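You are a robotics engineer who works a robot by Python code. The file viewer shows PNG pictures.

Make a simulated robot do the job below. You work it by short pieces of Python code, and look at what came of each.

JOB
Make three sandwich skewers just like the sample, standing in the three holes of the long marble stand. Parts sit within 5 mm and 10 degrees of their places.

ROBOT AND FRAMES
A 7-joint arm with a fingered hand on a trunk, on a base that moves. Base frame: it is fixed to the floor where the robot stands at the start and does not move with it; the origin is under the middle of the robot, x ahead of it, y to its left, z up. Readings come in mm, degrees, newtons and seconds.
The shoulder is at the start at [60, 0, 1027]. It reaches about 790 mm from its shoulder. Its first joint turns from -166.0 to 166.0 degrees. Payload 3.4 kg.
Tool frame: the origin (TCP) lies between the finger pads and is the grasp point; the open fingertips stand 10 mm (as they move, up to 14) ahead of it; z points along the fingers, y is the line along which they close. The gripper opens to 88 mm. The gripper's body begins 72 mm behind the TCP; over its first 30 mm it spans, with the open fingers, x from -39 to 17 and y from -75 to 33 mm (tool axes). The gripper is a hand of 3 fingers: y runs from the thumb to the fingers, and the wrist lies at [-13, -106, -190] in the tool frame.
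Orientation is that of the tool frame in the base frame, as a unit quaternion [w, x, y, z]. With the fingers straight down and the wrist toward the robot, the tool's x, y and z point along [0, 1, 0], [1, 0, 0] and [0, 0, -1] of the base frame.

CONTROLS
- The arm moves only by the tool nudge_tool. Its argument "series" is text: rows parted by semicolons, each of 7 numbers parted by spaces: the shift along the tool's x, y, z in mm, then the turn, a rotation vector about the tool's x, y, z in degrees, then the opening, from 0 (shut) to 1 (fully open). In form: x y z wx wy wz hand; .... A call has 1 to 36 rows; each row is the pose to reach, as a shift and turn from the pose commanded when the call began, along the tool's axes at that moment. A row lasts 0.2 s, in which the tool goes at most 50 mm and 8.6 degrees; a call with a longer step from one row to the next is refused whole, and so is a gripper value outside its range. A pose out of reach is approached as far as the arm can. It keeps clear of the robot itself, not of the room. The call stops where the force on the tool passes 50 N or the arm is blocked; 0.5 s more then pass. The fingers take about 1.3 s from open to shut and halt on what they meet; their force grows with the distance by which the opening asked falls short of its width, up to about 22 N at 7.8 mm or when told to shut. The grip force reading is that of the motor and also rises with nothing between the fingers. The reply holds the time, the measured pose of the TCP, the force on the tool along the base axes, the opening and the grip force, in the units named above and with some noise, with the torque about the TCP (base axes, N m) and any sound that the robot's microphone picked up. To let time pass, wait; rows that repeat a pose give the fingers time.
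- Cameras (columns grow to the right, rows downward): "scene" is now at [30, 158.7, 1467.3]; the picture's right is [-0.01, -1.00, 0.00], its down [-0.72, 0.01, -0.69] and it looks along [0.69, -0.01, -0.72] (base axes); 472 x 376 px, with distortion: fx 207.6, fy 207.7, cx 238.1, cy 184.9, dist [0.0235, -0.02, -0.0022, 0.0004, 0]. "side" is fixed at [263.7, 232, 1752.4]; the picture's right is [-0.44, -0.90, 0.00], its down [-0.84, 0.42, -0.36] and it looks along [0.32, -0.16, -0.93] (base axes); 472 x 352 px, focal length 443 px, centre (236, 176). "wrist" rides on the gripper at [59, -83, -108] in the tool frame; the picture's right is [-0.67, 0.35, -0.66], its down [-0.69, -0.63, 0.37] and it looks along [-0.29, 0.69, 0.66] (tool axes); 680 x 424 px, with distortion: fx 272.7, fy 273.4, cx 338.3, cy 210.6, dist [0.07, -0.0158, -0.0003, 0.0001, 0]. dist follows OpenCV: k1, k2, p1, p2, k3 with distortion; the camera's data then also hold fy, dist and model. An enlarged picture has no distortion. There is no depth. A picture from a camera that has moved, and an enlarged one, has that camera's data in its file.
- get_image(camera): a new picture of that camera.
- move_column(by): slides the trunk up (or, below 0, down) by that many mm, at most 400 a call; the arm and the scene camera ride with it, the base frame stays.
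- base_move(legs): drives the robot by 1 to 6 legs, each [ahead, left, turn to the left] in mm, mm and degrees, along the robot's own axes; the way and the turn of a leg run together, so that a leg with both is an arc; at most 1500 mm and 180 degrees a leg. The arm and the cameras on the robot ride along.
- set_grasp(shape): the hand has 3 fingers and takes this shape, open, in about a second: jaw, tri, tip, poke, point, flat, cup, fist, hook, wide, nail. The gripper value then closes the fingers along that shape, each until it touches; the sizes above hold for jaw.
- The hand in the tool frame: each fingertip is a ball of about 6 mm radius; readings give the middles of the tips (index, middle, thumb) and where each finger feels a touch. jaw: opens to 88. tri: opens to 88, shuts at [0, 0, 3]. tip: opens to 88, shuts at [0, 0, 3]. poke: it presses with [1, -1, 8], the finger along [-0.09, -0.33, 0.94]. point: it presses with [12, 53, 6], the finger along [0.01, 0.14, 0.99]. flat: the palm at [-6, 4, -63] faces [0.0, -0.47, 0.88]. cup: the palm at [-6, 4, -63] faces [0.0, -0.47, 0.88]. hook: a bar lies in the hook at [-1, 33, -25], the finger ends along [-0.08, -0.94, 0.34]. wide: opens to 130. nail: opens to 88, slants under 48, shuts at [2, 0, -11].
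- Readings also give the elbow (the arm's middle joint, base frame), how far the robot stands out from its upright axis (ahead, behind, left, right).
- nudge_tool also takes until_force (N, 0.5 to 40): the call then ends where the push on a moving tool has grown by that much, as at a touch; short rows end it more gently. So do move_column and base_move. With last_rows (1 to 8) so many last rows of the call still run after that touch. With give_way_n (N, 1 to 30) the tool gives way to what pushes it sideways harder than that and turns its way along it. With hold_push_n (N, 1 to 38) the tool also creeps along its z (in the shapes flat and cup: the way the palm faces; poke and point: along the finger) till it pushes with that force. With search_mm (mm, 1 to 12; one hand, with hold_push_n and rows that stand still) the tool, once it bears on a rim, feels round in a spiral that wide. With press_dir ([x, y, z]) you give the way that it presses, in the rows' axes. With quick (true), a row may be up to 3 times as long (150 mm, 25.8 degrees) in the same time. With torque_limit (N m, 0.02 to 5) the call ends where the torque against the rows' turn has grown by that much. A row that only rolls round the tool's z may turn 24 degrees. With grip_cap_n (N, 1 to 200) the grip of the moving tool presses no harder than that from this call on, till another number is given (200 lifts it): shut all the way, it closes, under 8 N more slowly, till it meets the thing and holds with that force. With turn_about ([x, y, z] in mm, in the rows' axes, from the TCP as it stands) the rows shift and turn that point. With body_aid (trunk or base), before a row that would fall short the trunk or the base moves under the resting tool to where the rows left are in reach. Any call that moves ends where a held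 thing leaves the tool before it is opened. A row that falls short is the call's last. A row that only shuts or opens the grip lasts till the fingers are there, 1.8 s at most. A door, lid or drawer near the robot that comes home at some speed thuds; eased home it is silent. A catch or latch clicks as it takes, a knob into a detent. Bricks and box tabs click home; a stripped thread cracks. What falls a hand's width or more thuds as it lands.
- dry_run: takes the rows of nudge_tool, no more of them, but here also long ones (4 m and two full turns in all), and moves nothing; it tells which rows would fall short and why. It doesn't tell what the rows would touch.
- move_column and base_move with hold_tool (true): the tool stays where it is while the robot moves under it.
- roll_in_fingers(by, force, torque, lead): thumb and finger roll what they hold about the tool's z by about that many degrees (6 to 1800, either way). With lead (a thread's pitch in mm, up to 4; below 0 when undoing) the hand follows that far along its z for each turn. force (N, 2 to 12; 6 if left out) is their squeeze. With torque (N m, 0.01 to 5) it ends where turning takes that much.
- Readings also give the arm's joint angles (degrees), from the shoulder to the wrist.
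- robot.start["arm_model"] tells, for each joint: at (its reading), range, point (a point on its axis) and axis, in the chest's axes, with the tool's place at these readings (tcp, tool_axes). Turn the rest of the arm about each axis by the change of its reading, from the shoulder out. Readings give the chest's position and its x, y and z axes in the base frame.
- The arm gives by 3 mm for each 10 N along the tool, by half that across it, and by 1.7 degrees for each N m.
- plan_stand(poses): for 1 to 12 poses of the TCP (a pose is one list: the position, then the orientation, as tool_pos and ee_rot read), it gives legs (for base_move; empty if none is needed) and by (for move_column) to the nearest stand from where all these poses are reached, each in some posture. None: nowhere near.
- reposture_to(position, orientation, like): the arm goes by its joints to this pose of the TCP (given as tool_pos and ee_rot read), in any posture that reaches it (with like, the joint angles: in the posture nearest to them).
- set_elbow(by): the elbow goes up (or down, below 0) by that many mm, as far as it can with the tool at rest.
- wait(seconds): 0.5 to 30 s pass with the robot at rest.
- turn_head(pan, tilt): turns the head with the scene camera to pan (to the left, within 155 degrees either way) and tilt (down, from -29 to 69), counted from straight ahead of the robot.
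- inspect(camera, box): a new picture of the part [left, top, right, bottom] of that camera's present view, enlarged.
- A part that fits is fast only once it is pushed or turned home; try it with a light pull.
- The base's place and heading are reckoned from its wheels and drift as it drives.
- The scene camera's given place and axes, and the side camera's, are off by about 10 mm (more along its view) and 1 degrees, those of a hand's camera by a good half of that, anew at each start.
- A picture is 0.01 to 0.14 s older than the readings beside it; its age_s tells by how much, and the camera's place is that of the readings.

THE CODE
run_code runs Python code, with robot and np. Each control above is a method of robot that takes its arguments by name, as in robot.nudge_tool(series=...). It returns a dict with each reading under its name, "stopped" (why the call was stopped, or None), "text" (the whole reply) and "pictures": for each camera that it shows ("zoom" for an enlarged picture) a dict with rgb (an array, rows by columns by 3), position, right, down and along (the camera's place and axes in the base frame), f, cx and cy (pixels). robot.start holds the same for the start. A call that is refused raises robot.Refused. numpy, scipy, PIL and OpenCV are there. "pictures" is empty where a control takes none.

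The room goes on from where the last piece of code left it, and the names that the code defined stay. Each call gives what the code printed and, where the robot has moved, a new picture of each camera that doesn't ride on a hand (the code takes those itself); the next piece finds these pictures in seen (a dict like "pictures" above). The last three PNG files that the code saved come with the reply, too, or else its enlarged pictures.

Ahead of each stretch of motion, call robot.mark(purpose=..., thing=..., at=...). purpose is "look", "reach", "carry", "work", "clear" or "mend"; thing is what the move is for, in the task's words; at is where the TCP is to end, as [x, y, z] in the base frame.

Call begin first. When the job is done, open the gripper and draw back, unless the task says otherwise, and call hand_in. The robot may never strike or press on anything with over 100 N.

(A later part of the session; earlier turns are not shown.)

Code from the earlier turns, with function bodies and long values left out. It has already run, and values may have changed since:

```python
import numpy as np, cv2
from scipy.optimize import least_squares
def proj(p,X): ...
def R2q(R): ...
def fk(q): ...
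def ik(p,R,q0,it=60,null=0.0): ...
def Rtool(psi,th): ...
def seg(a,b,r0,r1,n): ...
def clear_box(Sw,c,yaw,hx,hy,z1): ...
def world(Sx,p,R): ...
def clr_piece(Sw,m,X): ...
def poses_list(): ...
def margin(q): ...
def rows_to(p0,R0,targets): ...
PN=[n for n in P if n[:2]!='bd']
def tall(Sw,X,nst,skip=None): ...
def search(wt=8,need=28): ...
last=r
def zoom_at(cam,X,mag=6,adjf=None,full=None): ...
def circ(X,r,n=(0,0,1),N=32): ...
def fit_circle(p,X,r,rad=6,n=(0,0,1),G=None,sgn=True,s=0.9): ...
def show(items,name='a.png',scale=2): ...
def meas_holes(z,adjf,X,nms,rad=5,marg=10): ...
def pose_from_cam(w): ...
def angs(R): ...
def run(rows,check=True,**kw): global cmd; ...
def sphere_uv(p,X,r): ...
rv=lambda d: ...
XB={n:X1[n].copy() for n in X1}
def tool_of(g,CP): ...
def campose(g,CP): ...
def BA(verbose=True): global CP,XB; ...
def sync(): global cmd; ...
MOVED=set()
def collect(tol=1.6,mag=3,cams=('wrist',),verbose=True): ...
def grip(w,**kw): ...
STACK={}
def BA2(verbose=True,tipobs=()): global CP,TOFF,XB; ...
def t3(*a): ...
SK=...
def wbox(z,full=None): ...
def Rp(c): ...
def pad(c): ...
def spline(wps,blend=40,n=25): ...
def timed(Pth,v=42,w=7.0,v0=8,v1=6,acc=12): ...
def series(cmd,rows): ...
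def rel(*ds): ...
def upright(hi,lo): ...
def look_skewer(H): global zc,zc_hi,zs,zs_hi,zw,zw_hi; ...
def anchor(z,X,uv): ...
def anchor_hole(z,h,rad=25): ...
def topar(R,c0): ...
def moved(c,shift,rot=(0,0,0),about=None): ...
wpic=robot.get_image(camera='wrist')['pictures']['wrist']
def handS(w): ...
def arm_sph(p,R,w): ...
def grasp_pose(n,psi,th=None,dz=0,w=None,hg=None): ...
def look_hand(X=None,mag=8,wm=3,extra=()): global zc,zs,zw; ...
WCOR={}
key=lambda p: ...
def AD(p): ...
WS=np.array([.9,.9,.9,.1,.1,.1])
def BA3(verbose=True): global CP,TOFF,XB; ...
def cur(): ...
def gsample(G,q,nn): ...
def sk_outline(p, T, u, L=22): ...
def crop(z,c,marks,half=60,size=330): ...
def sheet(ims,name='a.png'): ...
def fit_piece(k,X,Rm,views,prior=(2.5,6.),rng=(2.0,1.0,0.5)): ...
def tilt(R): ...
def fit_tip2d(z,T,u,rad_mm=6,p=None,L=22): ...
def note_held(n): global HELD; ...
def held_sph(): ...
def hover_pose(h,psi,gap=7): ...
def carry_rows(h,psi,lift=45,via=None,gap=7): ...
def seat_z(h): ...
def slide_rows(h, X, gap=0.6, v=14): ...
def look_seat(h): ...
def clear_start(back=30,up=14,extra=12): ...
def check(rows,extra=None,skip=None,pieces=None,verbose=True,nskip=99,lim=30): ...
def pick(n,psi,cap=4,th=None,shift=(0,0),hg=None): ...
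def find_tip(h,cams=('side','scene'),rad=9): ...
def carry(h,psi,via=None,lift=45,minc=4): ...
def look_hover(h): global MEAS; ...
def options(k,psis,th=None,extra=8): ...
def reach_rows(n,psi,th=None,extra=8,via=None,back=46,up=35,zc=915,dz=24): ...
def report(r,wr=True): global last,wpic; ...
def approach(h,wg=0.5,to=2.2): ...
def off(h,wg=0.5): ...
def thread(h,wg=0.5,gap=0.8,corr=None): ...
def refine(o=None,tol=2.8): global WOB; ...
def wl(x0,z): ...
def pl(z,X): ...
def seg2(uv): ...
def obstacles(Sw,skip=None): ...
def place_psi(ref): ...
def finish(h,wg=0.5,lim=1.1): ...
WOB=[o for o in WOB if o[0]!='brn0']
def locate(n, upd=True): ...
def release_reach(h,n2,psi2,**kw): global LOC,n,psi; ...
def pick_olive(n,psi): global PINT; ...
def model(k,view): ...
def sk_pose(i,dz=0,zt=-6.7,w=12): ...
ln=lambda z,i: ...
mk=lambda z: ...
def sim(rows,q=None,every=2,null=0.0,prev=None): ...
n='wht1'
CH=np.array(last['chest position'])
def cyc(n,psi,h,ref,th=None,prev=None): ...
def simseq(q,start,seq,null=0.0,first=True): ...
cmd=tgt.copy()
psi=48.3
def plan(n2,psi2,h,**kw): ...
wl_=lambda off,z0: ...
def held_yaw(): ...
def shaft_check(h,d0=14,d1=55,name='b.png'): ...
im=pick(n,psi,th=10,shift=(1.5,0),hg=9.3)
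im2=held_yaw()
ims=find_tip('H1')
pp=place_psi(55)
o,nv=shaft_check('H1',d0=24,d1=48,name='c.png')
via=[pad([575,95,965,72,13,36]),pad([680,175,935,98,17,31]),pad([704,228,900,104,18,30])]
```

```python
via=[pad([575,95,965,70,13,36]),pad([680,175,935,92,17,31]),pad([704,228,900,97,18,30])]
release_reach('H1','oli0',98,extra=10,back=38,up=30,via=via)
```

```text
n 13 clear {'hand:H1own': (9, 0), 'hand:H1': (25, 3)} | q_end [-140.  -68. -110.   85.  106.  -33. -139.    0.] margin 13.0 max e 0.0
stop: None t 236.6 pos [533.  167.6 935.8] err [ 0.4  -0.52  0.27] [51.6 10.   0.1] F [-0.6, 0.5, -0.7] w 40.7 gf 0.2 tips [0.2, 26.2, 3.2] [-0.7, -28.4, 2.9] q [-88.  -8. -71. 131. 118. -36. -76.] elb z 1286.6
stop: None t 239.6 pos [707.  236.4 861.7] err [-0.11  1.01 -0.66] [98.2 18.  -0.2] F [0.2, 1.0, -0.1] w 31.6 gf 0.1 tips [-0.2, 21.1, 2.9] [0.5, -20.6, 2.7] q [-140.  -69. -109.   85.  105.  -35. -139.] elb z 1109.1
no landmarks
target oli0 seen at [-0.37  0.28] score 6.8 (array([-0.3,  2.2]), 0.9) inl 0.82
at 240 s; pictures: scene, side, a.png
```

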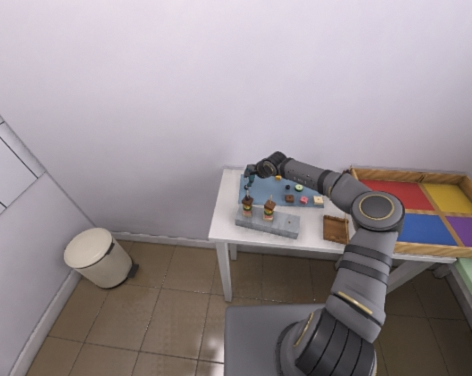

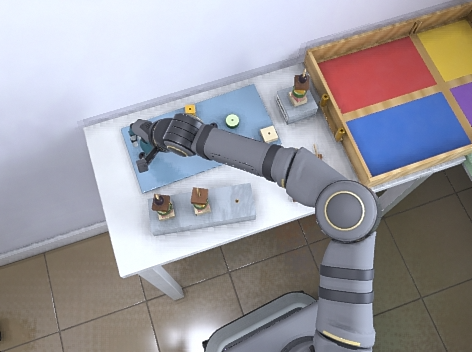

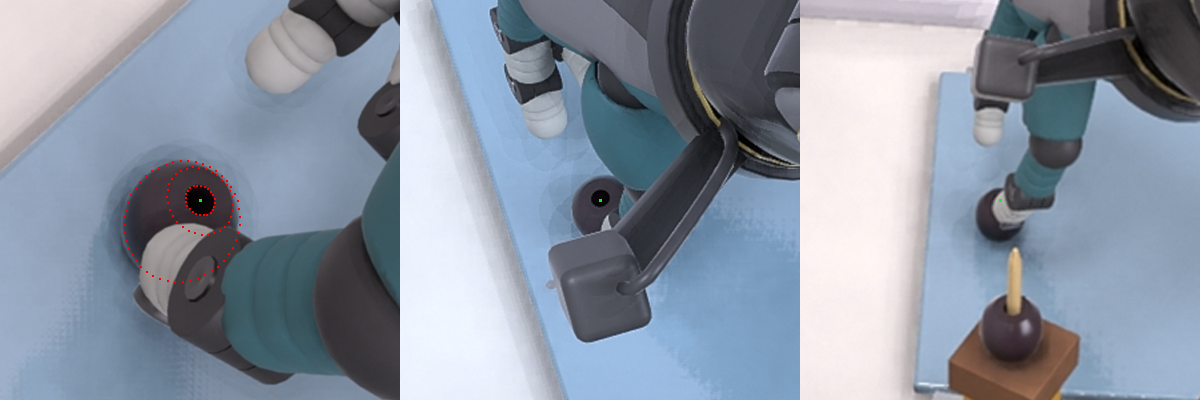

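```python
im=pick_olive(n,psi); ims=find_tip('H1'); sheet([im]+ims,'b.png'); look_hand()
rows=carry_rows('H1',92); w_=check(rows,held_sph(),pieces=n,skip='H1',nskip=-3,lim=45)
```

```text
stop: None t 241.0 pos [707.4 234.  838.6] err [ 0.95 -1.04  0.73] [98.1 18.  -0.2] F [-0.2, 0.4, 0.1] w 31.6 gf 0.0 tips [-0.2, 21.1, 2.9] [0.5, -20.6, 2.7] q [-140.  -71. -111.   85.  102.  -32. -138.] elb z 1100.0
refine 1 landmarks [ 0.64  0.06  0.41  0.    0.   -0.  ] rms 0.1
pinch - centre: along 0.04 across 0.61 up 0.5
stop: None t 242.5 pos [707.4 234.  838.6] err [ 0.34 -1.17  0.23] [98.1 18.  -0.2] F [0.3, -0.2, 0.3] w 15.6 gf 2.6 tips [0.5, 12.9, 3.1] [0.1, -14.7, 1.8] q [-140.  -71. -111.   85.  102.  -32. -138.] elb z 1100.0
  >> touch: [[0.9, 9.0, 3.5], -, [0.0, -10.2, 2.0]]
no landmarks
held [ 3.54 -2.26 -5.07] moved by [-1.52 -0.14] score 5.9
tip H1 [ -0.03  -0.11 120.3 ] agree True {'side': ([0.1, -0.03], 3.8), 'scene': ([-0.26, -0.26], 4.9)}
n 12 clear {'hand:H0': (29, 0), 'hand:H1': (23, 8), 'arm:H1': (31, 0), 'held:H1': (24, 8), 'hand:H1own': (12, 11), 'held:H1own': (5, 11)} | q_end [ -88.  -53.  -70.  126.  118.  -44. -132.    0.] margin 14.0 max e 0.0
at 243 s; pictures: scene, side, b.png, a.png
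```

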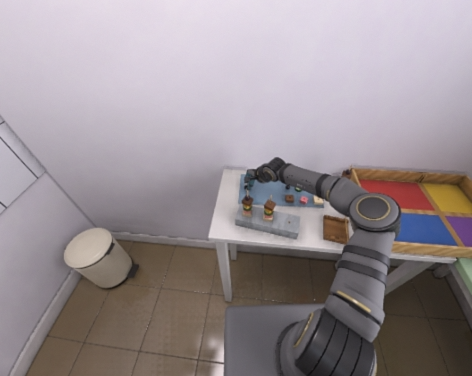

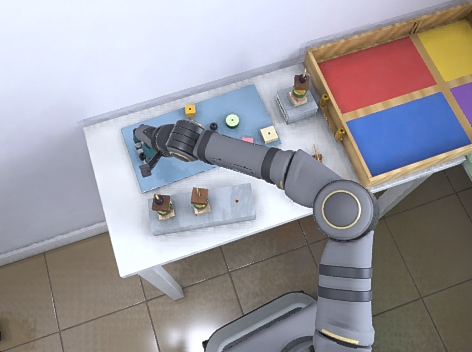

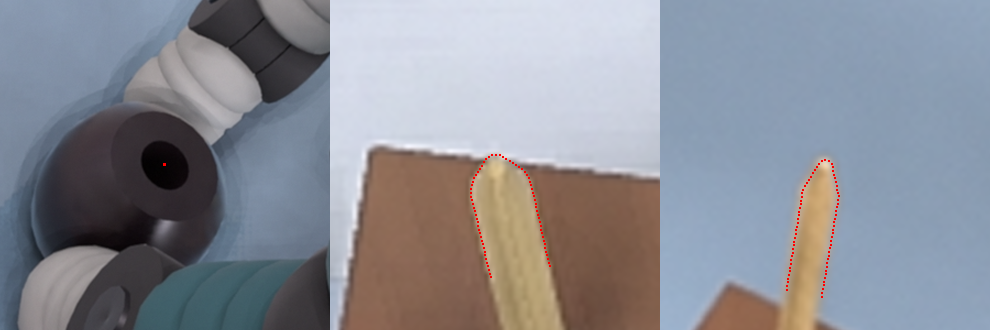

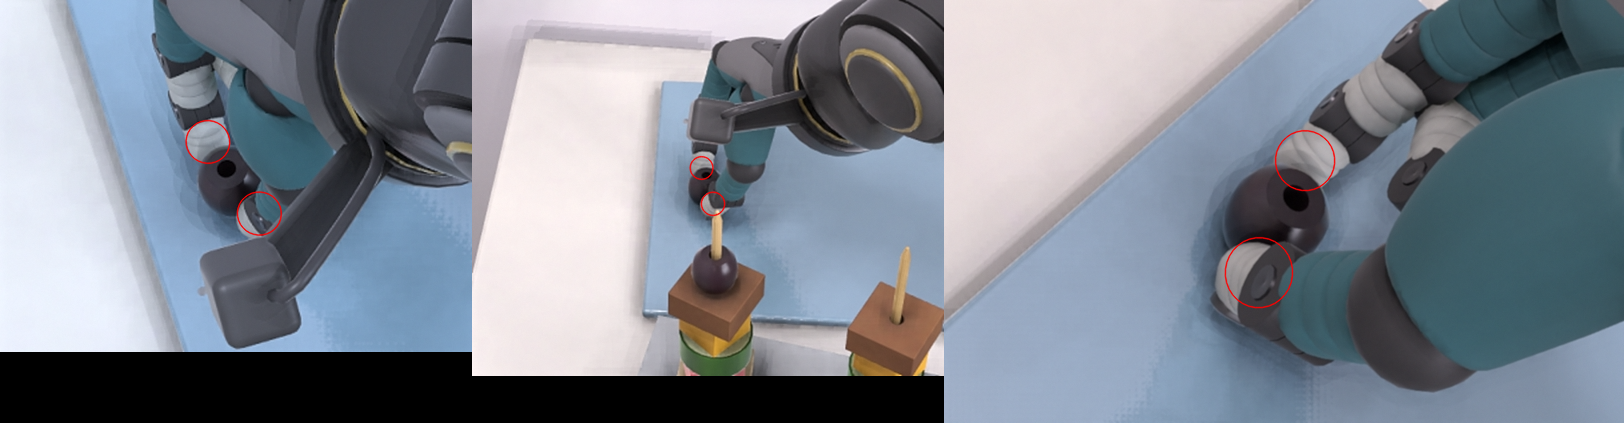

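```python
carry('H1',94)
```

```text
n 12 clear {'hand:H0': (29, 0), 'hand:H1': (23, 8), 'held:H1': (24, 8), 'hand:H1own': (12, 11), 'held:H1own': (5, 11)} | q_end [ -89.  -55.  -70.  125.  118.  -44. -135.    0.] margin 14.0 max e 0.0
stop: None t 245.4 pos [ 534.1  166.5 1000.5] err [-1.36 -1.24  0.81] [94.  17.7 -0. ] F [-1.2, 0.1, -0.2] w 16.0 gf 3.1 tips [0.2, 11.5, 2.9] [0.0, -16.8, 1.7] q [ -89.  -54.  -70.  125.  119.  -45. -136.] elb z 1186.3
  >> touch: [[0.6, 8.3, 3.9], -, [-1.1, -11.0, 1.9]]
refine 3 landmarks [ 0.51 -0.39  0.25 -0.01 -0.01  0.04] rms 0.1
bottom hole - tip: wrist [-0.06 -1.49  7.51] 6.2 fixed [-0.05 -1.27  7.51] 0.95 | top pred [-0.22 -0.22 25.5 ] tilt (array([1.4, 1.3]), -5.2) inl 0.92
at 245 s; pictures: scene, side, a.png
```

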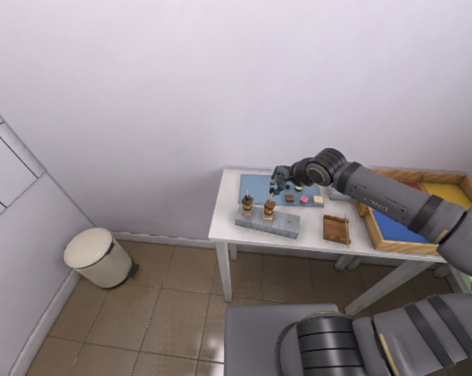

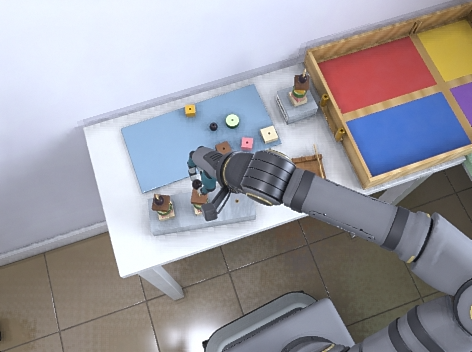

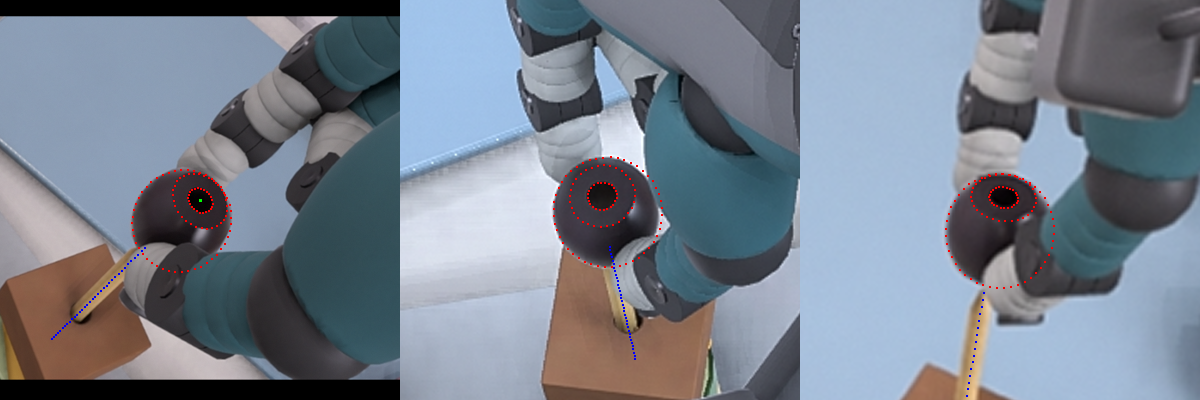

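```python
ok=finish('H1',0.5); print(ok)
```

```text
stop: None t 246.6 pos [534.5 168.2 993.8] err [-0.79 -0.68 -1.08] [94.  17.7 -0.1] F [0.1, 0.4, -0.1] w 16.0 gf 2.8 tips [0.2, 11.5, 2.9] [0.0, -15.0, 1.7] q [ -89.  -54.  -71.  125.  118.  -44. -135.] elb z 1186.6
  >> touch: [[1.6, 7.9, 3.6], -, [-1.2, -10.2, 1.6]]
refine 3 landmarks [ 0.33 -0.39  0.19 -0.01 -0.01  0.03] rms 0.08
bottom hole - tip: wrist [-1.07 -0.42  1.63] 6.0 fixed [-0.88 -0.09  1.63] 0.93 | top pred [-1.48  0.83 19.61] tilt (array([2. , 1.5]), -4.9) inl 0.93
off 1.0106757610068562
n 9 clear {'hand:H1own': (6, 8)} | q_end [ -90.  -53.  -78.  130.  112.  -35. -131.    0.] margin 17.0 max e 0.0
stop: None t 249.0 pos [535.6 168.6 948.7] err [ 0.62 -0.32 -0.47] [94.  17.7 -0.1] F [0.3, -0.3, -0.1] w 16.0 gf 2.1 tips [0.2, 11.5, 2.9] [0.0, -15.0, 1.7] q [ -90.  -52.  -79.  129.  113.  -35. -132.] elb z 1194.0
  >> touch: [[0.7, 7.9, 4.1], -, [-0.8, -10.7, 2.0]]
top - seat [-0.09  0.64  1.65]
True
at 249 s; pictures: scene, side, b.png, a.png
```

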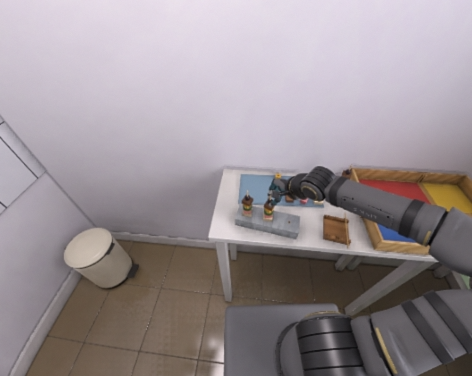

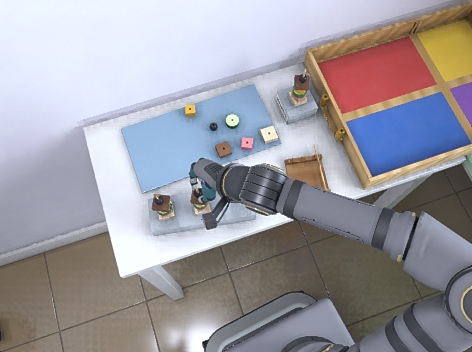

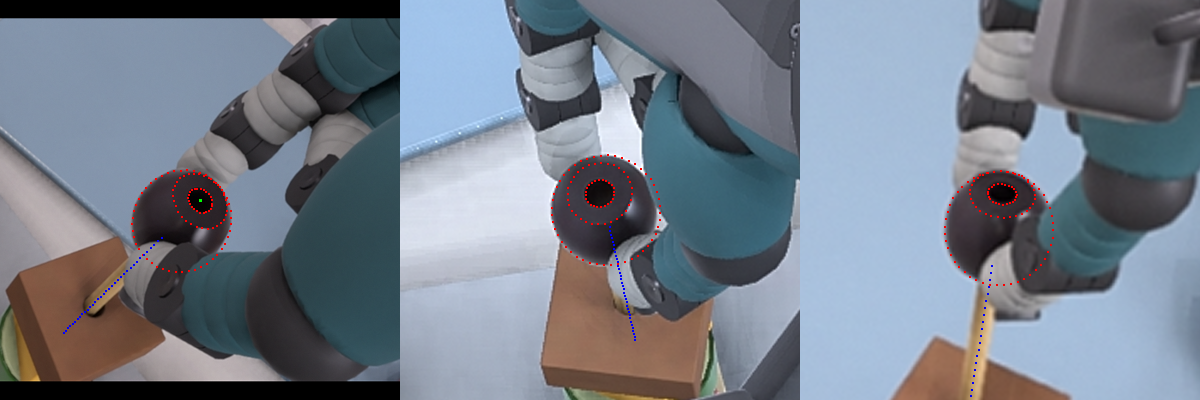

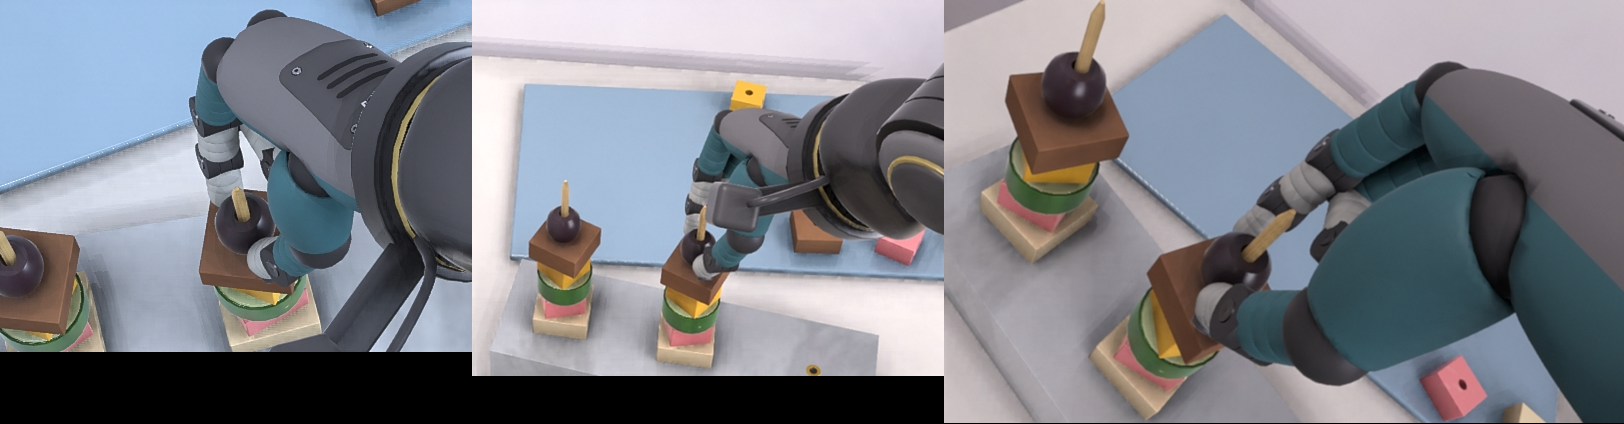

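```python
def sk_pose(i,dz=0,zt=-7.2,w=12,yt=-2.0):
    a,b=SK[i]; u=(a-b); ps=np.degrees(np.arctan2(u[1],u[0])); e=pad([0,0,0,ps,0,w]); e[:3]=0.63*a+0.37*b-Rp(e)@np.array([1.8,yt,zt])+[0,0,dz]; return e
sync(); g=sk_pose(2); print(g)
c,a=clear_start(70,14,extra=10); r1=timed(spline([c,c+pad([0.7,-10,6]),a],blend=8),v=30)
qa=sim(r1,every=9); print(robot.dry_run(series=series(cmd,np.array([a,g])))['text'])
def jpath(q0,q1,w,n=11):
    for t in np.linspace(0,1,n):
        tt,Rr,pts,_=fk(q0+(q1-q0)*t); Sw=np.vstack([world(handS(w),tt+CH,Rr),np.array(seg(pts[5]+CH,pts[3]+CH,40,55,9))]); c_=obstacles(Sw)
        print(round(t,2),np.round(tt+CH),np.round(topar(Rr,pad([0,0,0,120,10]))),{k:round(v) for k,v in c_.items() if v<90},'pc',round(min(clr_piece(Sw,m,XB) for m in PN if m not in MOVED)))
tg=sk_pose(2,75,w=88)
for q0 in([-86,-60,-103,96,-31,69,-87],[-95,-50,-125,96,-10,65,-100]):
    q1,er=ik(tg[:3]-CH,Rp(tg),q0,it=80); print('q1',np.round(q1),er); jpath(qa,q1,88)
```

```text
[474.64 -94.13 830.9  162.86   0.    12.     0.  ]
0 [536. 160. 954.  94.  18.  30.   0.] [ -88.  -54.  -78.  129.  114.  -36. -134.] 0.0 [ 174.  -80. 1187.] [ 435.   82. 1131.]
4 [540.  99. 964.  94.  18.  30.   0.] [ -83.  -62.  -77.  124.  118.  -44. -148.] 0.0 [ 153. -103. 1156.] [ 439.   21. 1141.]
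would fall short: row 2 (row 2: joint 2, 7 at its end (1 is at the shoulder); short by 189.0 mm and 55.0 degrees; another posture of the arm reaches the last pose; with body_aid the robot looks for a place from which the rows are in reach)
fingertips at the last pose, as now bent (base frame): [[478.0, -82.0, 827.0], [482.0, -98.0, 873.0], [470.0, -108.0, 828.0]]
q1 [ -85.  -64. -101.   90.  -26.   78.  -91.] 0.042203156466378414
0.0 [539.  97. 964.] [94. 18. -0.] {'H1': 63} pc 122
0.1 [595.  60. 992.] [ 46.  21. -46.] {'H1': 89} pc 150
0.2 [ 635.   32. 1027.] [ 25.  32. -69.] {} pc 155
0.3 [ 656.   15. 1060.] [-162.  -42. -262.] {} pc 177
0.4 [ 662.    9. 1082.] [-163.  -49. -271.] {} pc 194
0.5 [ 656.   12. 1087.] [-161.  -52. -281.] {} pc 197
0.6 [ 639.   14. 1070.] [-157.  -51. -289.] {} pc 184
0.7 [ 613.    9. 1036.] [-153.  -44. -297.] {} pc 158
0.8 [577.  -9. 991.] [-329.   33. -483.] {} pc 128
0.9 [531. -44. 943.] [  33.   18. -127.] {'rack': 80, 'tray': 90} pc 123
1.0 [475. -94. 906.] [129.  -0. -34.] {'table': 75, 'rack': 54, 'tray': 26} pc 131
q1 [ -92.  -48. -119.   90.   -6.   74. -104.] 9.848108826788597e-05
0.0 [539.  97. 964.] [94. 18. -0.] {'H1': 63} pc 122
0.1 [591.  61. 978.] [ 50.  19. -42.] {'H1': 85} pc 140
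0.2 [630.  31. 999.] [ 25.  26. -68.] {} pc 132
0.3 [ 654.   10. 1019.] [-525.  -34. -623.] {} pc 140
0.4 [ 665.   -0. 1032.] [-168.  -41. -274.] {} pc 149
0.5 [ 664.   -3. 1034.] [-167.  -44. -283.] {} pc 151
0.6 [ 650.   -4. 1021.] [-164.  -43. -292.] {} pc 141
0.7 [624.  -9. 996.] [-160.  -38. -300.] {'sample': 89} pc 121
0.8 [586. -24. 962.] [  23.   29. -127.] {} pc 103
0.9 [536. -53. 929.] [  26.   16. -132.] {'table': 88, 'rack': 67, 'tray': 77} pc 106
1.0 [475. -94. 906.] [118.  -0. -45.] {'table': 75, 'rack': 54, 'tray': 26} pc 131
at 249 s; pictures: scene, side
```

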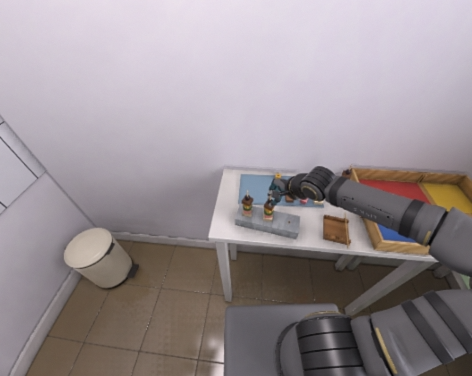

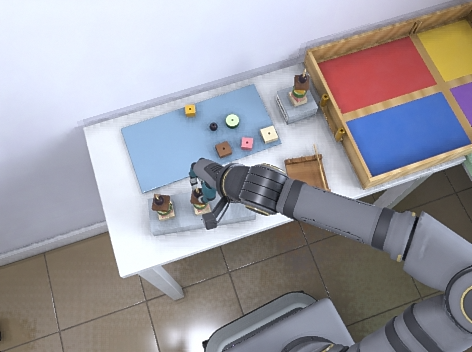

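```python
SEQ3=[('wht2',83,'H2',78.5,20),('ham1',57,'H2',96,20),('cuc2',75,'H2',85,20),('che1',70,'H2',41,18),('brn1',86,'H2',57,14),('oli2',85,'H2',90,18)]
LO0=np.array([-91.5,3,-10.])
for q0 in([-86,-60,-103,96,-31,69,-87],[-92,-48,-119,90,-6,74,-104]):
  for ps in(85,100):
    q1,er=ik(tg[:3]-CH,Rp(tg),q0,it=80); e=pad([0,0,0,ps,92,0,3]); e[:3]=XB['H2']+[0,0,10]-Rp(e)@LO0
    rows=np.vstack([timed(spline([tg,g])),timed(spline([g,pad([g[0],g[1],880,g[3],0,0,0]),pad([490,0,975,ps+24,42,0,1.5]),e],blend=[22,60])),[e-pad([0,0,20]),e-pad([0,0,40])]])
    print('---',ps); q=sim(rows,q=q1,every=99,null=0.005,prev=tg); c=rows[-1]; a_=c.copy(); a_[:3]+=-Rp(c)[:,2]*44+[0,0,9]
    pre=grasp_pose('wht2',83,dz=24); rows=timed(spline([c,a_,pad([580,5,940,ps*.5+41,50,40]),pre+pad([-8,6,45]),pre],blend=[18,50,30])); q=sim(rows,q=q,every=4,null=0.005,prev=c)
    simseq(q,pre,SEQ3,null=0.005)
```

```text
--- 85
0 [475. -94. 896. 163.   0.  78.   0.] [ -85.  -64. -102.   90.  -26.   77.  -91.] 0.0 [ 159. -114. 1133.] [ 456. -199. 1086.]
29 [514. 104. 922.  85.  92.   0.   3.] [ -78.  -80. -117.  122.   35.   39.  -45.] 0.0 [ 123. -134. 1058.] [391. -75. 908.]
0 [513.  95. 924.  85.  92.   0.   3.] [ -78.  -78. -117.  121.   36.   41.  -44.] 0.0 [ 123. -133. 1065.] [390. -84. 910.]
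4 [540.  37. 934.  84.  74.  17.   2.] [ -82.  -63. -116.  112.   33.   44.  -40.] 0.0 [ 144. -115. 1130.] [ 416. -137.  977.]
8 [583.   1. 933.  84.  47.  37.   0.] [ -92.  -49. -117.  104.   23.   37.  -36.] 0.0 [ 184.  -79. 1186.] [ 461. -134. 1053.]
12 [619. -35. 901.  83.  23.  41.   0.] [-108.  -41. -129.   98.    8.   27.  -28.] 0.0 [ 229.  -46. 1207.] [ 504. -107. 1071.]
15 [630. -44. 862.  83.  20.  41.   0.] [-112.  -47. -132.   95.    1.   23.  -27.] 0.0 [ 246.  -57. 1186.] [ 515. -108. 1036.]
wht2 83 pick [-113  -51 -133   95    0   20  -27] [ 251  -66 1173] seat [ -85  -24 -101  141   16   -1  -21] e 0 margin 6 maxstep 27
ham1 57 pick [-144  -27 -147  117  -12   -3   29] [ 273   53 1244] seat [ -83  -35 -100  133   -2   15  -24] e 138 margin 0 maxstep 44
cuc2 75 pick [-133  -50 -142   89  -15   14    6] [ 307  -21 1173] seat [-75 -27 -90 137  -1  10 -10] e 0 margin 5 maxstep 18
che1 70 pick [-152  -56 -147   73  -46   20   47] [ 359   33 1147] seat [-111   20 -113  143   -1    9   59] e 2 margin 0 maxstep 20
brn1 86 pick [-134  -39 -144  105    3    9  -17] [ 287    6 1213] seat [-123   16 -130  140   26   12   10] e 1 margin 0 maxstep 15
oli2 85 pick [-138  -50 -143   86   -6   17   -8] [ 321   -5 1171] seat [-60 -21 -74 133  13  22 -24] e 0 margin 1 maxstep 25
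--- 100
0 [475. -94. 896. 163.   0.  78.   0.] [ -85.  -64. -102.   90.  -26.   77.  -91.] 0.0 [ 159. -114. 1133.] [ 456. -199. 1086.]
27 [512. 105. 922. 100.  92.   0.   3.] [ -90.  -77. -119.  109.   28.   56.  -36.] 0.0 [ 174. -132. 1070.] [ 440. -100.  908.]
0 [513.  95. 924. 100.  92.   0.   3.] [ -90.  -76. -120.  107.   29.   58.  -35.] 0.0 [ 175. -131. 1073.] [ 441. -110.  910.]
4 [546.  37. 934.  96.  74.  17.   2.] [ -92.  -66. -118.   99.   25.   57.  -35.] 0.0 [ 184. -117. 1119.] [ 460. -158.  978.]
8 [584.   1. 933.  90.  47.  37.   0.] [ -95.  -53. -118.   97.   17.   44.  -34.] 0.0 [ 195.  -87. 1172.] [ 478. -147. 1053.]
12 [619. -35. 902.  84.  23.  41.   0.] [-106.  -43. -127.   97.    5.   28.  -27.] 0.0 [ 227.  -51. 1203.] [ 504. -109. 1072.]
15 [630. -44. 862.  83.  20.  41.   0.] [-111.  -48. -131.   95.   -2.   23.  -24.] 0.0 [ 244.  -60. 1184.] [ 515. -108. 1036.]
wht2 83 pick [-112  -51 -132   95   -3   20  -25] [ 249  -68 1171] seat [ -85  -24 -101  141   13   -1  -18] e 0 margin 6 maxstep 25
ham1 57 pick [-144  -27 -147  117  -12   -3   29] [ 273   53 1244] seat [ -83  -35 -100  133   -2   15  -24] e 139 margin 0 maxstep 45
cuc2 75 pick [-133  -50 -142   89  -15   14    6] [ 307  -21 1172] seat [-75 -27 -90 137  -1  10 -10] e 0 margin 5 maxstep 18
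che1 70 pick [-152  -56 -147   73  -46   20   47] [ 359   33 1147] seat [-111   20 -113  143   -1    9   59] e 2 margin 0 maxstep 20
brn1 86 pick [-134  -39 -144  105    3    9  -17] [ 287    6 1213] seat [-123   16 -130  140   26   12   10] e 1 margin 0 maxstep 15
oli2 85 pick [-138  -50 -143   86   -6   17   -8] [ 321   -5 1171] seat [-60 -21 -74 133  13  22 -24] e 0 margin 1 maxstep 25
--- 85
0 [475. -94. 896. 163.   0.  78.   0.] [ -91.  -50. -119.   90.   -7.   73. -104.] 0.0 [ 181.  -84. 1181.] [ 456. -199. 1086.]
29 [514. 104. 922.  85.  92.   0.   3.] [ -81.  -75. -119.  122.   42.   42.  -50.] 0.0 [ 134. -132. 1077.] [391. -75. 908.]
0 [513.  95. 924.  85.  92.   0.   3.] [ -81.  -74. -120.  121.   42.   44.  -49.] 0.0 [ 133. -131. 1082.] [390. -84. 910.]
4 [540.  37. 934.  84.  74.  17.   2.] [ -84.  -60. -118.  112.   38.   46.  -44.] 0.0 [ 152. -110. 1142.] [ 416. -137.  977.]
8 [583.   1. 933.  84.  47.  37.   0.] [ -93.  -47. -120.  104.   27.   38.  -39.] 0.0 [ 188.  -73. 1192.] [ 461. -134. 1053.]
12 [619. -35. 901.  83.  23.  41.   0.] [-109.  -41. -131.   98.   11.   28.  -31.] 0.0 [ 231.  -42. 1210.] [ 504. -107. 1071.]
15 [630. -44. 862.  83.  20.  41.   0.] [-112.  -47. -133.   95.    4.   23.  -29.] 0.0 [ 248.  -54. 1188.] [ 515. -108. 1036.]
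wht2 83 pick [-113  -50 -134   95    3   20  -29] [ 252  -63 1175] seat [ -85  -24 -101  141   19   -1  -25] e 0 margin 6 maxstep 32
ham1 57 pick [-144  -27 -147  117  -12   -3   29] [ 273   53 1244] seat [ -83  -35 -100  133   -2   15  -24] e 138 margin 0 maxstep 43
cuc2 75 pick [-133  -50 -142   89  -15   14    6] [ 307  -21 1173] seat [-75 -27 -90 137  -1  10 -10] e 0 margin 5 maxstep 18
che1 70 pick [-152  -56 -147   73  -46   20   47] [ 359   33 1147] seat [-111   20 -113  143   -1    9   59] e 2 margin 0 maxstep 20
brn1 86 pick [-134  -39 -144  105    3    9  -17] [ 287    6 1213] seat [-123   16 -130  140   26   12   10] e 1 margin 0 maxstep 15
oli2 85 pick [-138  -50 -143   86   -6   17   -8] [ 321   -5 1171] seat [-60 -21 -74 133  13  22 -24] e 0 margin 1 maxstep 25
--- 100
0 [475. -94. 896. 163.   0.  78.   0.] [ -91.  -50. -119.   90.   -7.   73. -104.] 0.0 [ 181.  -84. 1181.] [ 456. -199. 1086.]
27 [512. 105. 922. 100.  92.   0.   3.] [ -91.  -74. -122.  109.   33.   57.  -39.] 0.0 [ 181. -128. 1082.] [ 440. -100.  908.]
0 [513.  95. 924. 100.  92.   0.   3.] [ -92.  -73. -122.  107.   33.   59.  -38.] 0.0 [ 182. -128. 1084.] [ 441. -110.  910.]
4 [546.  37. 934.  96.  74.  17.   2.] [ -93.  -64. -120.   99.   28.   58.  -37.] 0.0 [ 188. -114. 1126.] [ 460. -158.  978.]
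8 [584.   1. 933.  90.  47.  37.   0.] [ -96.  -51. -120.   97.   20.   45.  -36.] 0.0 [ 198.  -84. 1176.] [ 478. -147. 1053.]
12 [619. -35. 902.  84.  23.  41.   0.] [-107.  -42. -128.   97.    7.   28.  -28.] 0.0 [ 228.  -48. 1205.] [ 504. -109. 1072.]
15 [630. -44. 862.  83.  20.  41.   0.] [-111.  -47. -132.   95.    0.   23.  -26.] 0.0 [ 245.  -58. 1186.] [ 515. -108. 1036.]
wht2 83 pick [-112  -51 -133   95   -1   20  -27] [ 250  -67 1173] seat [ -85  -24 -101  141   15   -1  -21] e 0 margin 6 maxstep 27
ham1 57 pick [-144  -27 -147  117  -12   -3   29] [ 273   53 1244] seat [ -83  -35 -100  133   -2   15  -24] e 138 margin 0 maxstep 44
cuc2 75 pick [-133  -50 -142   89  -15   14    6] [ 307  -21 1173] seat [-75 -27 -90 137  -1  10 -10] e 0 margin 5 maxstep 18
che1 70 pick [-152  -56 -147   73  -46   20   47] [ 359   33 1147] seat [-111   20 -113  143   -1    9   59] e 2 margin 0 maxstep 20
brn1 86 pick [-134  -39 -144  105    3    9  -17] [ 287    6 1213] seat [-123   16 -130  140   26   12   10] e 1 margin 0 maxstep 15
oli2 85 pick [-138  -50 -143   86   -6   17   -8] [ 321   -5 1171] seat [-60 -21 -74 133  13  22 -24] e 0 margin 1 maxstep 25
at 249 s; pictures: none, as the robot has not moved
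```

```python
STACK['H2']=860
e=pad([0,0,0,88,92,0,3]); e[:3]=XB['H2']+[0,0,-30]-Rp(e)@LO0; a_=e.copy(); a_[:3]+=-Rp(e)[:,2]*50+[12,0,22]; a_[4]=80
qa_,er=ik(a_[:3]-CH,Rp(a_),[-84,-65,-120,115,42,45,-48],it=60); print(np.round(qa_),er)
t2=grasp_pose('wht2',83,dz=70,w=40)
for q0 in([-103,-62,-97,96,106,-35,-150],[-110,-50,-112,96,110,-20,-150]):
    q2_,er=ik(t2[:3]-CH,Rp(t2),q0,it=80); print('q2',np.round(q2_),er); jpath(qa_,q2_,40,9)
    pre=grasp_pose('wht2',83,dz=24); q=sim([pre],q=q2_,prev=t2); simseq(q,pre,SEQ3,null=0.005)
del STACK['H2']
print('normal branch'); q1,er=ik(tg[:3]-CH,Rp(tg),[50,30,10,100,35,65,-128],it=80); print(np.round(q1)); jpath(qa,q1,88,9)
```

```text
[ -84.  -60. -119.  114.   40.   50.  -43.] 0.00791045874130685
q2 [ -96.  -72.  -95.   94.  117.  -43. -162.] 0.0012784777469870736
0.0 [523.  54. 942.] [88. 80.  3.] {'stand': 75, 'rack': 77, 'tray': 45, 'H1': 86, 'H2': 29} pc 103
0.12 [577.  28. 949.] [75. 72. -8.] {'stand': 81, 'tray': 57, 'H2': 61} pc 104
0.25 [620.  -2. 953.] [ 62.  65. -16.] {'sample': 65, 'tray': 71} pc 98
0.38 [650. -33. 951.] [ 51.  58. -22.] {'sample': 39, 'tray': 86} pc 94
0.5 [668. -58. 944.] [ 43.  50. -27.] {'sample': 19} pc 87
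0.62 [672. -74. 933.] [-141.  -40. -208.] {'sample': 6} pc 76
0.75 [666. -77. 920.] [ 43.  31. -26.] {'sample': 5, 'table': 84, 'rack': 84} pc 65
0.88 [651. -66. 910.] [ 57.  23. -17.] {'sample': 9, 'table': 77, 'rack': 68} pc 58
1.0 [630. -44. 908.] [83. 20. -0.] {'sample': 33, 'table': 77, 'rack': 59} pc 59
0 [630. -44. 862.  83.  20.  41.   0.] [ -96.  -75. -100.   95.  113.  -38. -163.] 0.0 [ 207. -122. 1088.] [ 515. -108. 1036.]
wht2 83 pick [ -97  -77 -103   95  111  -35 -162] [ 210 -125 1079] seat [-81 -40 -94 141  83 -15 -97] e 0 margin 6 maxstep 7
ham1 57 pick [-110  -50 -119  113   72  -25  -77] [ 245  -64 1180] seat [ -80  -67  -89  133  107  -34 -148] e 0 margin 7 maxstep 17
cuc2 75 pick [-115  -72 -109   89   99  -31 -134] [ 280  -90 1097] seat [ -77  -57  -85  137  101  -30 -127] e 0 margin 10 maxstep 8
che1 70 pick [-137  -72 -115   73   93  -36 -118] [ 350  -25 1092] seat [-80 -28 -73 143  90 -43 -54] e 0 margin 4 maxstep 13
brn1 86 pick [-110  -66 -108  105   93  -31 -132] [ 258  -92 1124] seat [-74 -35 -69 140  96 -40 -81] e 0 margin 2 maxstep 11
oli2 85 pick [-120  -75 -106   86  102  -35 -144] [ 298  -81 1085] seat [ -77  -63  -75  133  111  -42 -139] e 0 margin 6 maxstep 12
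q2 [ -97.  -64. -101.   94.  128.  -38. -167.] 0.02068976789454726
0.0 [523.  54. 942.] [88. 80.  3.] {'stand': 75, 'rack': 77, 'tray': 45, 'H1': 86, 'H2': 29} pc 103
0.12 [576.  26. 949.] [75. 73. -7.] {'stand': 82, 'tray': 56, 'H2': 63} pc 104
0.25 [619.  -7. 952.] [ 62.  65. -16.] {'sample': 62, 'tray': 70} pc 97
0.38 [648. -40. 949.] [ 50.  57. -22.] {'sample': 33, 'tray': 84} pc 93
0.5 [664. -66. 941.] [ 42.  49. -26.] {'sample': 13} pc 84
0.62 [668. -81. 929.] [-141.  -40. -208.] {'sample': 1} pc 73
0.75 [662. -83. 917.] [ 42.  30. -26.] {'sample': -2, 'table': 81, 'rack': 81} pc 63
0.88 [649. -69. 908.] [ 57.  23. -17.] {'sample': 5, 'table': 75, 'rack': 65} pc 56
1.0 [630. -44. 908.] [83. 20. -0.] {'sample': 33, 'table': 77, 'rack': 59} pc 59
0 [630. -44. 862.  83.  20.  41.   0.] [ -98.  -68. -106.   95.  124.  -33. -168.] 0.0 [ 213. -112. 1116.] [ 515. -108. 1036.]
wht2 83 pick [ -99  -70 -109   95  122  -30 -167] [ 217 -116 1104] seat [ -87  -21 -103  141  104    3 -108] e 0 margin 5 maxstep 8
ham1 57 pick [-113  -47 -122  113   73  -22  -75] [ 249  -52 1191] seat [ -80  -66  -89  133  108  -33 -148] e 0 margin 7 maxstep 17
cuc2 75 pick [-115  -71 -110   89  100  -31 -134] [ 280  -89 1098] seat [ -77  -57  -85  137  101  -29 -127] e 0 margin 10 maxstep 8
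che1 70 pick [-137  -72 -115   73   93  -36 -118] [ 350  -25 1092] seat [-80 -28 -72 143  90 -43 -54] e 0 margin 4 maxstep 13
brn1 86 pick [-110  -66 -108  105   93  -31 -132] [ 258  -92 1124] seat [-74 -35 -69 140  96 -40 -81] e 0 margin 2 maxstep 11
oli2 85 pick [-120  -75 -106   86  102  -35 -144] [ 298  -81 1085] seat [ -77  -63  -75  133  111  -42 -139] e 0 margin 6 maxstep 12
normal branch
[  52.   32.    8.   90.   29.   79. -128.]
0.0 [539.  97. 964.] [94. 18. -0.] {'H1': 63} pc 122
0.12 [ 583.   -7. 1085.] [  1.  25. -86.] {} pc 225
0.25 [ 587.  -51. 1199.] [-204.  -46. -294.] {} pc 323
0.38 [ 595.  -42. 1258.] [148. -60.  45.] {} pc 382
0.5 [ 618.  -22. 1242.] [147. -64.  25.] {} pc 371
0.62 [ 633.  -23. 1164.] [146. -56.   7.] {} pc 311
0.75 [ 615.  -47. 1060.] [144. -41.  -8.] {} pc 205
0.88 [556. -74. 967.] [139. -21. -20.] {} pc 118
1.0 [475. -94. 906.] [141.  -0. -21.] {'table': 75, 'rack': 54, 'tray': 26} pc 131
at 249 s; pictures: none, as the robot has not moved
```

```python
sync(); c,a=clear_start(70,14,extra=10); r1=timed(spline([c,c+pad([0.7,-10,6]),a],blend=8),v=30)
robot.mark(purpose='clear',thing='olive',at=[float(v) for v in a[:3]])
grip(c[5]); run(r1)
robot.mark(purpose='reach',thing='skewer',at=[float(v) for v in g[:3]])
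r=robot.set_grasp(shape='nail'); cmd[5]=88; report(r)
q1,er=ik(tg[:3]-CH,Rp(tg),[-92,-48,-119,90,-6,74,-104],it=80)
r=robot.reposture_to(position=[float(v) for v in tg[:3]],orientation=[float(v) for v in R2q(Rp(tg))],like=[float(v) for v in q1])
cmd=tg.copy(); report(r); refine(); sync()
pre=sk_pose(2,27); d=pre-cmd
rows=np.array([cmd+d*np.array([a_,a_,a_,a_,a_,b_,a_]) for a_,b_ in((.1,.2),(.28,.4),(.5,.6),(.7,.8),(.87,1),(.97,1),(1,1))]); run(rows); refine()
p,R=cur(); print('skewer in tool',R.T@(SK[2][0]-p),R.T@(SK[2][1]-p))
zw=zoom_at('wrist',g[:3]+[0,0,15],1.6,AD,wpic); zs=zoom_at('side',g[:3],6,AD); zc=zoom_at('scene',g[:3],6,AD)
tp=[p+R@np.array(last['fingertips'][i]) for i in(0,2)]
mk=lambda z:[ln(z,2)]+[(sphere_uv(AD(z),t,6),(0,0,255)) for t in tp]
show([(zw,mk(zw))],'a.png'); show([(z,mk(z)) for z in(zs,zc)],'b.png')
```

```text
stop: None t 250.4 pos [535.6 168.4 948.6] err [ 0.22 -0.08 -1.43] [94.  17.7 -0.1] F [0.9, 0.1, -0.3] w 28.3 gf 0.0 tips [-0.1, 21.2, 3.7] [0.6, -21.0, 1.2] q [ -90.  -52.  -79.  129.  113.  -35. -132.] elb z 1189.2
stop: None t 251.9 pos [540.9  99.6 962.8] err [ 0.64  0.95 -1.23] [94.  18.  -0.1] F [1.0, 1.0, 0.1] w 29.0 gf 0.0 tips [-0.1, 21.2, 3.7] [0.6, -21.0, 1.2] q [ -84.  -62.  -78.  124.  117.  -44. -148.] elb z 1153.9
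stop: None t 252.8 pos [540.9  99.5 962.8] err [ 0.64  0.85 -1.23] [94.  18.  -0.1] F [0.0, -0.8, -0.2] w 81.8 gf 0.0 tips [-0.2, 48.3, 2.7] [-0.3, -49.0, 2.4] q [ -84.  -62.  -78.  124.  117.  -44. -148.] elb z 1153.9
stop: None t 257.5 pos [475.  -93.5 906.8] err [0.36 0.63 0.9 ] [162.9   0.    0. ] F [0.8, 0.4, 0.7] w 79.0 gf 0.0 tips [0.4, 44.7, 2.5] [-0.3, -50.3, 0.1] q [ -90.  -51. -116.   90.   -9.   74. -102.] elb z 1179.1
refine 1 landmarks [0. 0. 0. 0. 0. 0.] rms 1.07
stop: None t 262.5 pos [475.2 -94.7 857.3] err [ 0.56 -0.57 -0.6 ] [162.9   0.    0. ] F [0.4, 0.3, -0.5] w 15.7 gf 2.7 tips [2.3, 12.5, -9.7] [1.7, -14.7, -10.7] q [ -92.  -56. -119.   90.  -13.   70. -104.] elb z 1156.1
refine 1 landmarks [-0.45  0.67  1.57  0.03 -0.01  0.02] rms 0.18
skewer in tool [58.28 -0.85 20.62] [-91.98  -0.37  20.58]
at 262 s; pictures: scene, side, a.png, b.png
```

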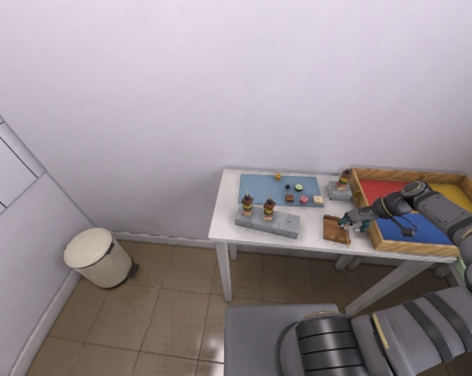

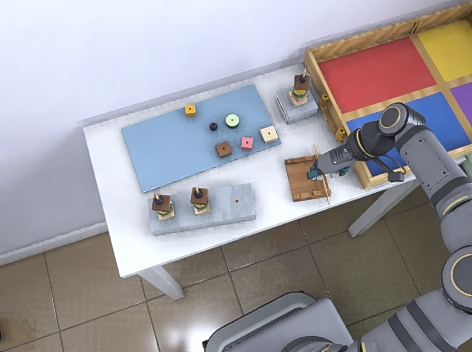

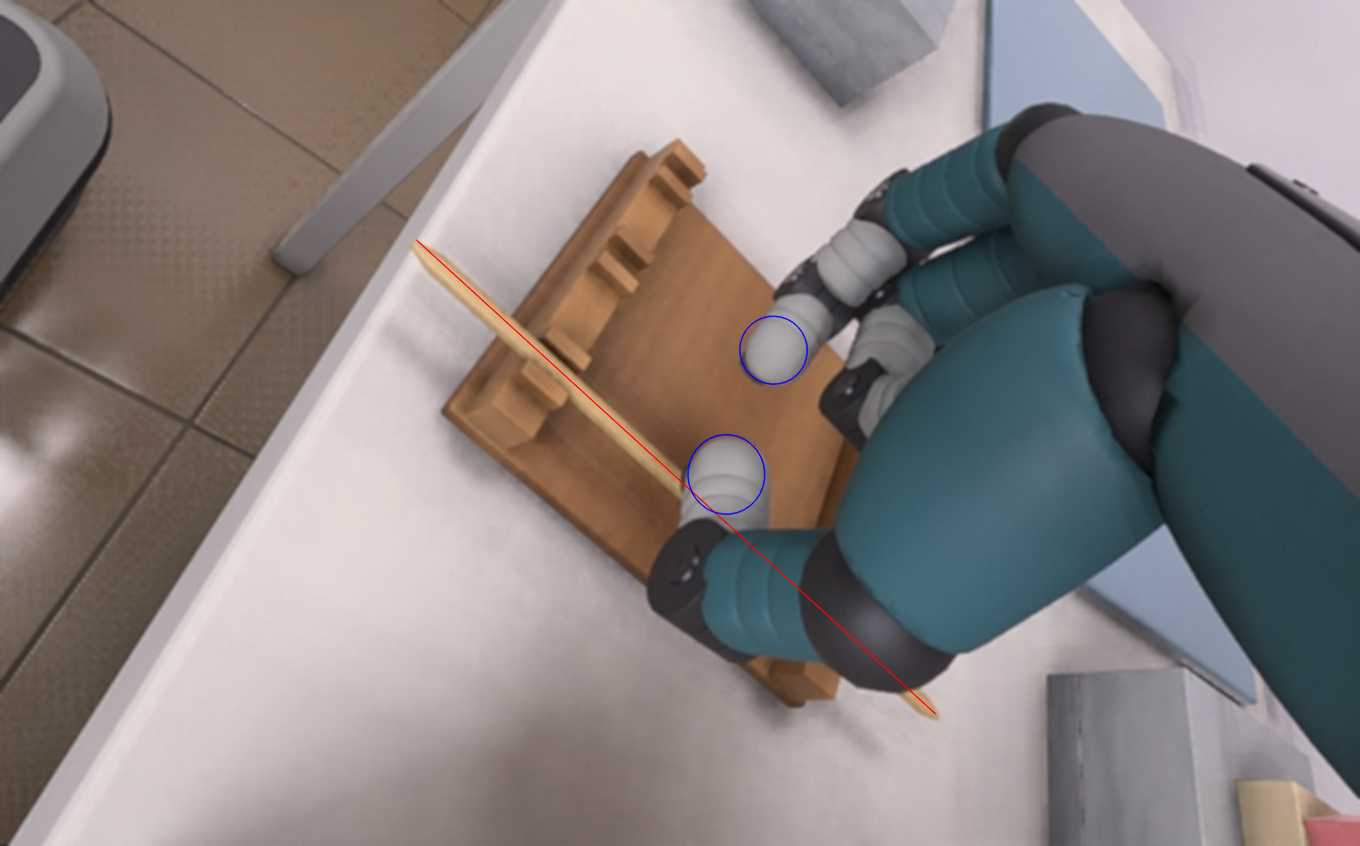

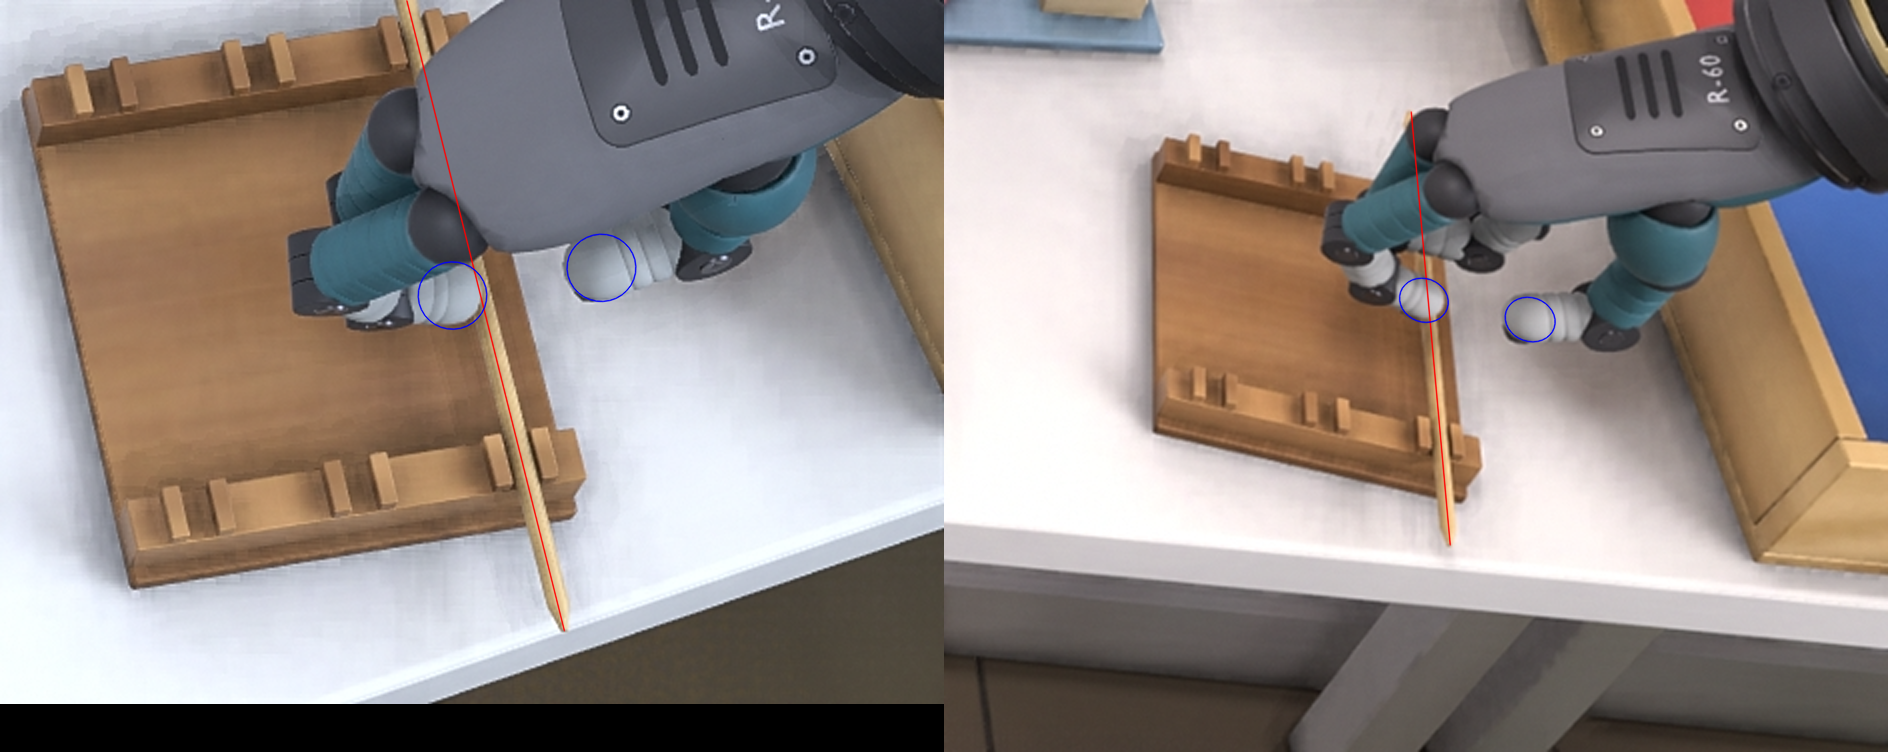

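```python
def refine_pts(obs):
    k=key(wpic); o=[a for a in WOB if key(a[1])==k]; obs=list(obs)+[(XB[n],z,uv) for n,z,uv,_,_ in o]
    def f(d):
        WCOR[k]=d; return np.r_[np.concatenate([(proj(AD(z),X)[0]-np.array(uv))/0.7 for X,z,uv in obs]),d/WS]
    s=least_squares(f,np.zeros(6),loss='soft_l1'); r=f(s.x); print('refine_pts',s.x,r[:-6].round(1),[a[0] for a in o])
refine_pts([(SK[2][0],zw,(414.5/2,243/2)),(SK[2][1],zw,(938/2,716.5/2))])
p,R=cur(); print(p,'skewer in tool',R.T@(SK[2][0]-p),R.T@(SK[2][1]-p),WS)
for nm,a_,b_,c_ in(('thumb',(601,268),(1529-944,320),(726,474)),('index',(453,294),(1424-944,299),(774,350))):
    X,e=t3((zs,*a_),(zc,*b_)); print(nm,R.T@(X-p),e)
print(last['fingertips'])
```

```text
refine_pts [-0.27  1.38  1.18  0.06  0.03 -0.03] [ 0.5 -0.3 -0.7  0.4  0.1 -0.3] ['H2']
[475.28 -94.94 858.31] skewer in tool [58.22 -1.63 20.27] [-92.03  -1.02  20.12] [0.9 0.9 0.9 0.1 0.1 0.1]
thumb [  1.45 -15.45 -10.51] [0.07 0.07]
index [  2.09  11.76 -10.41] [0.07 0.07]
[[2.3, 12.5, -9.7], [-7.9, -2.4, -39.6], [1.7, -14.7, -10.7]]
at 262 s; pictures: none, as the robot has not moved
```

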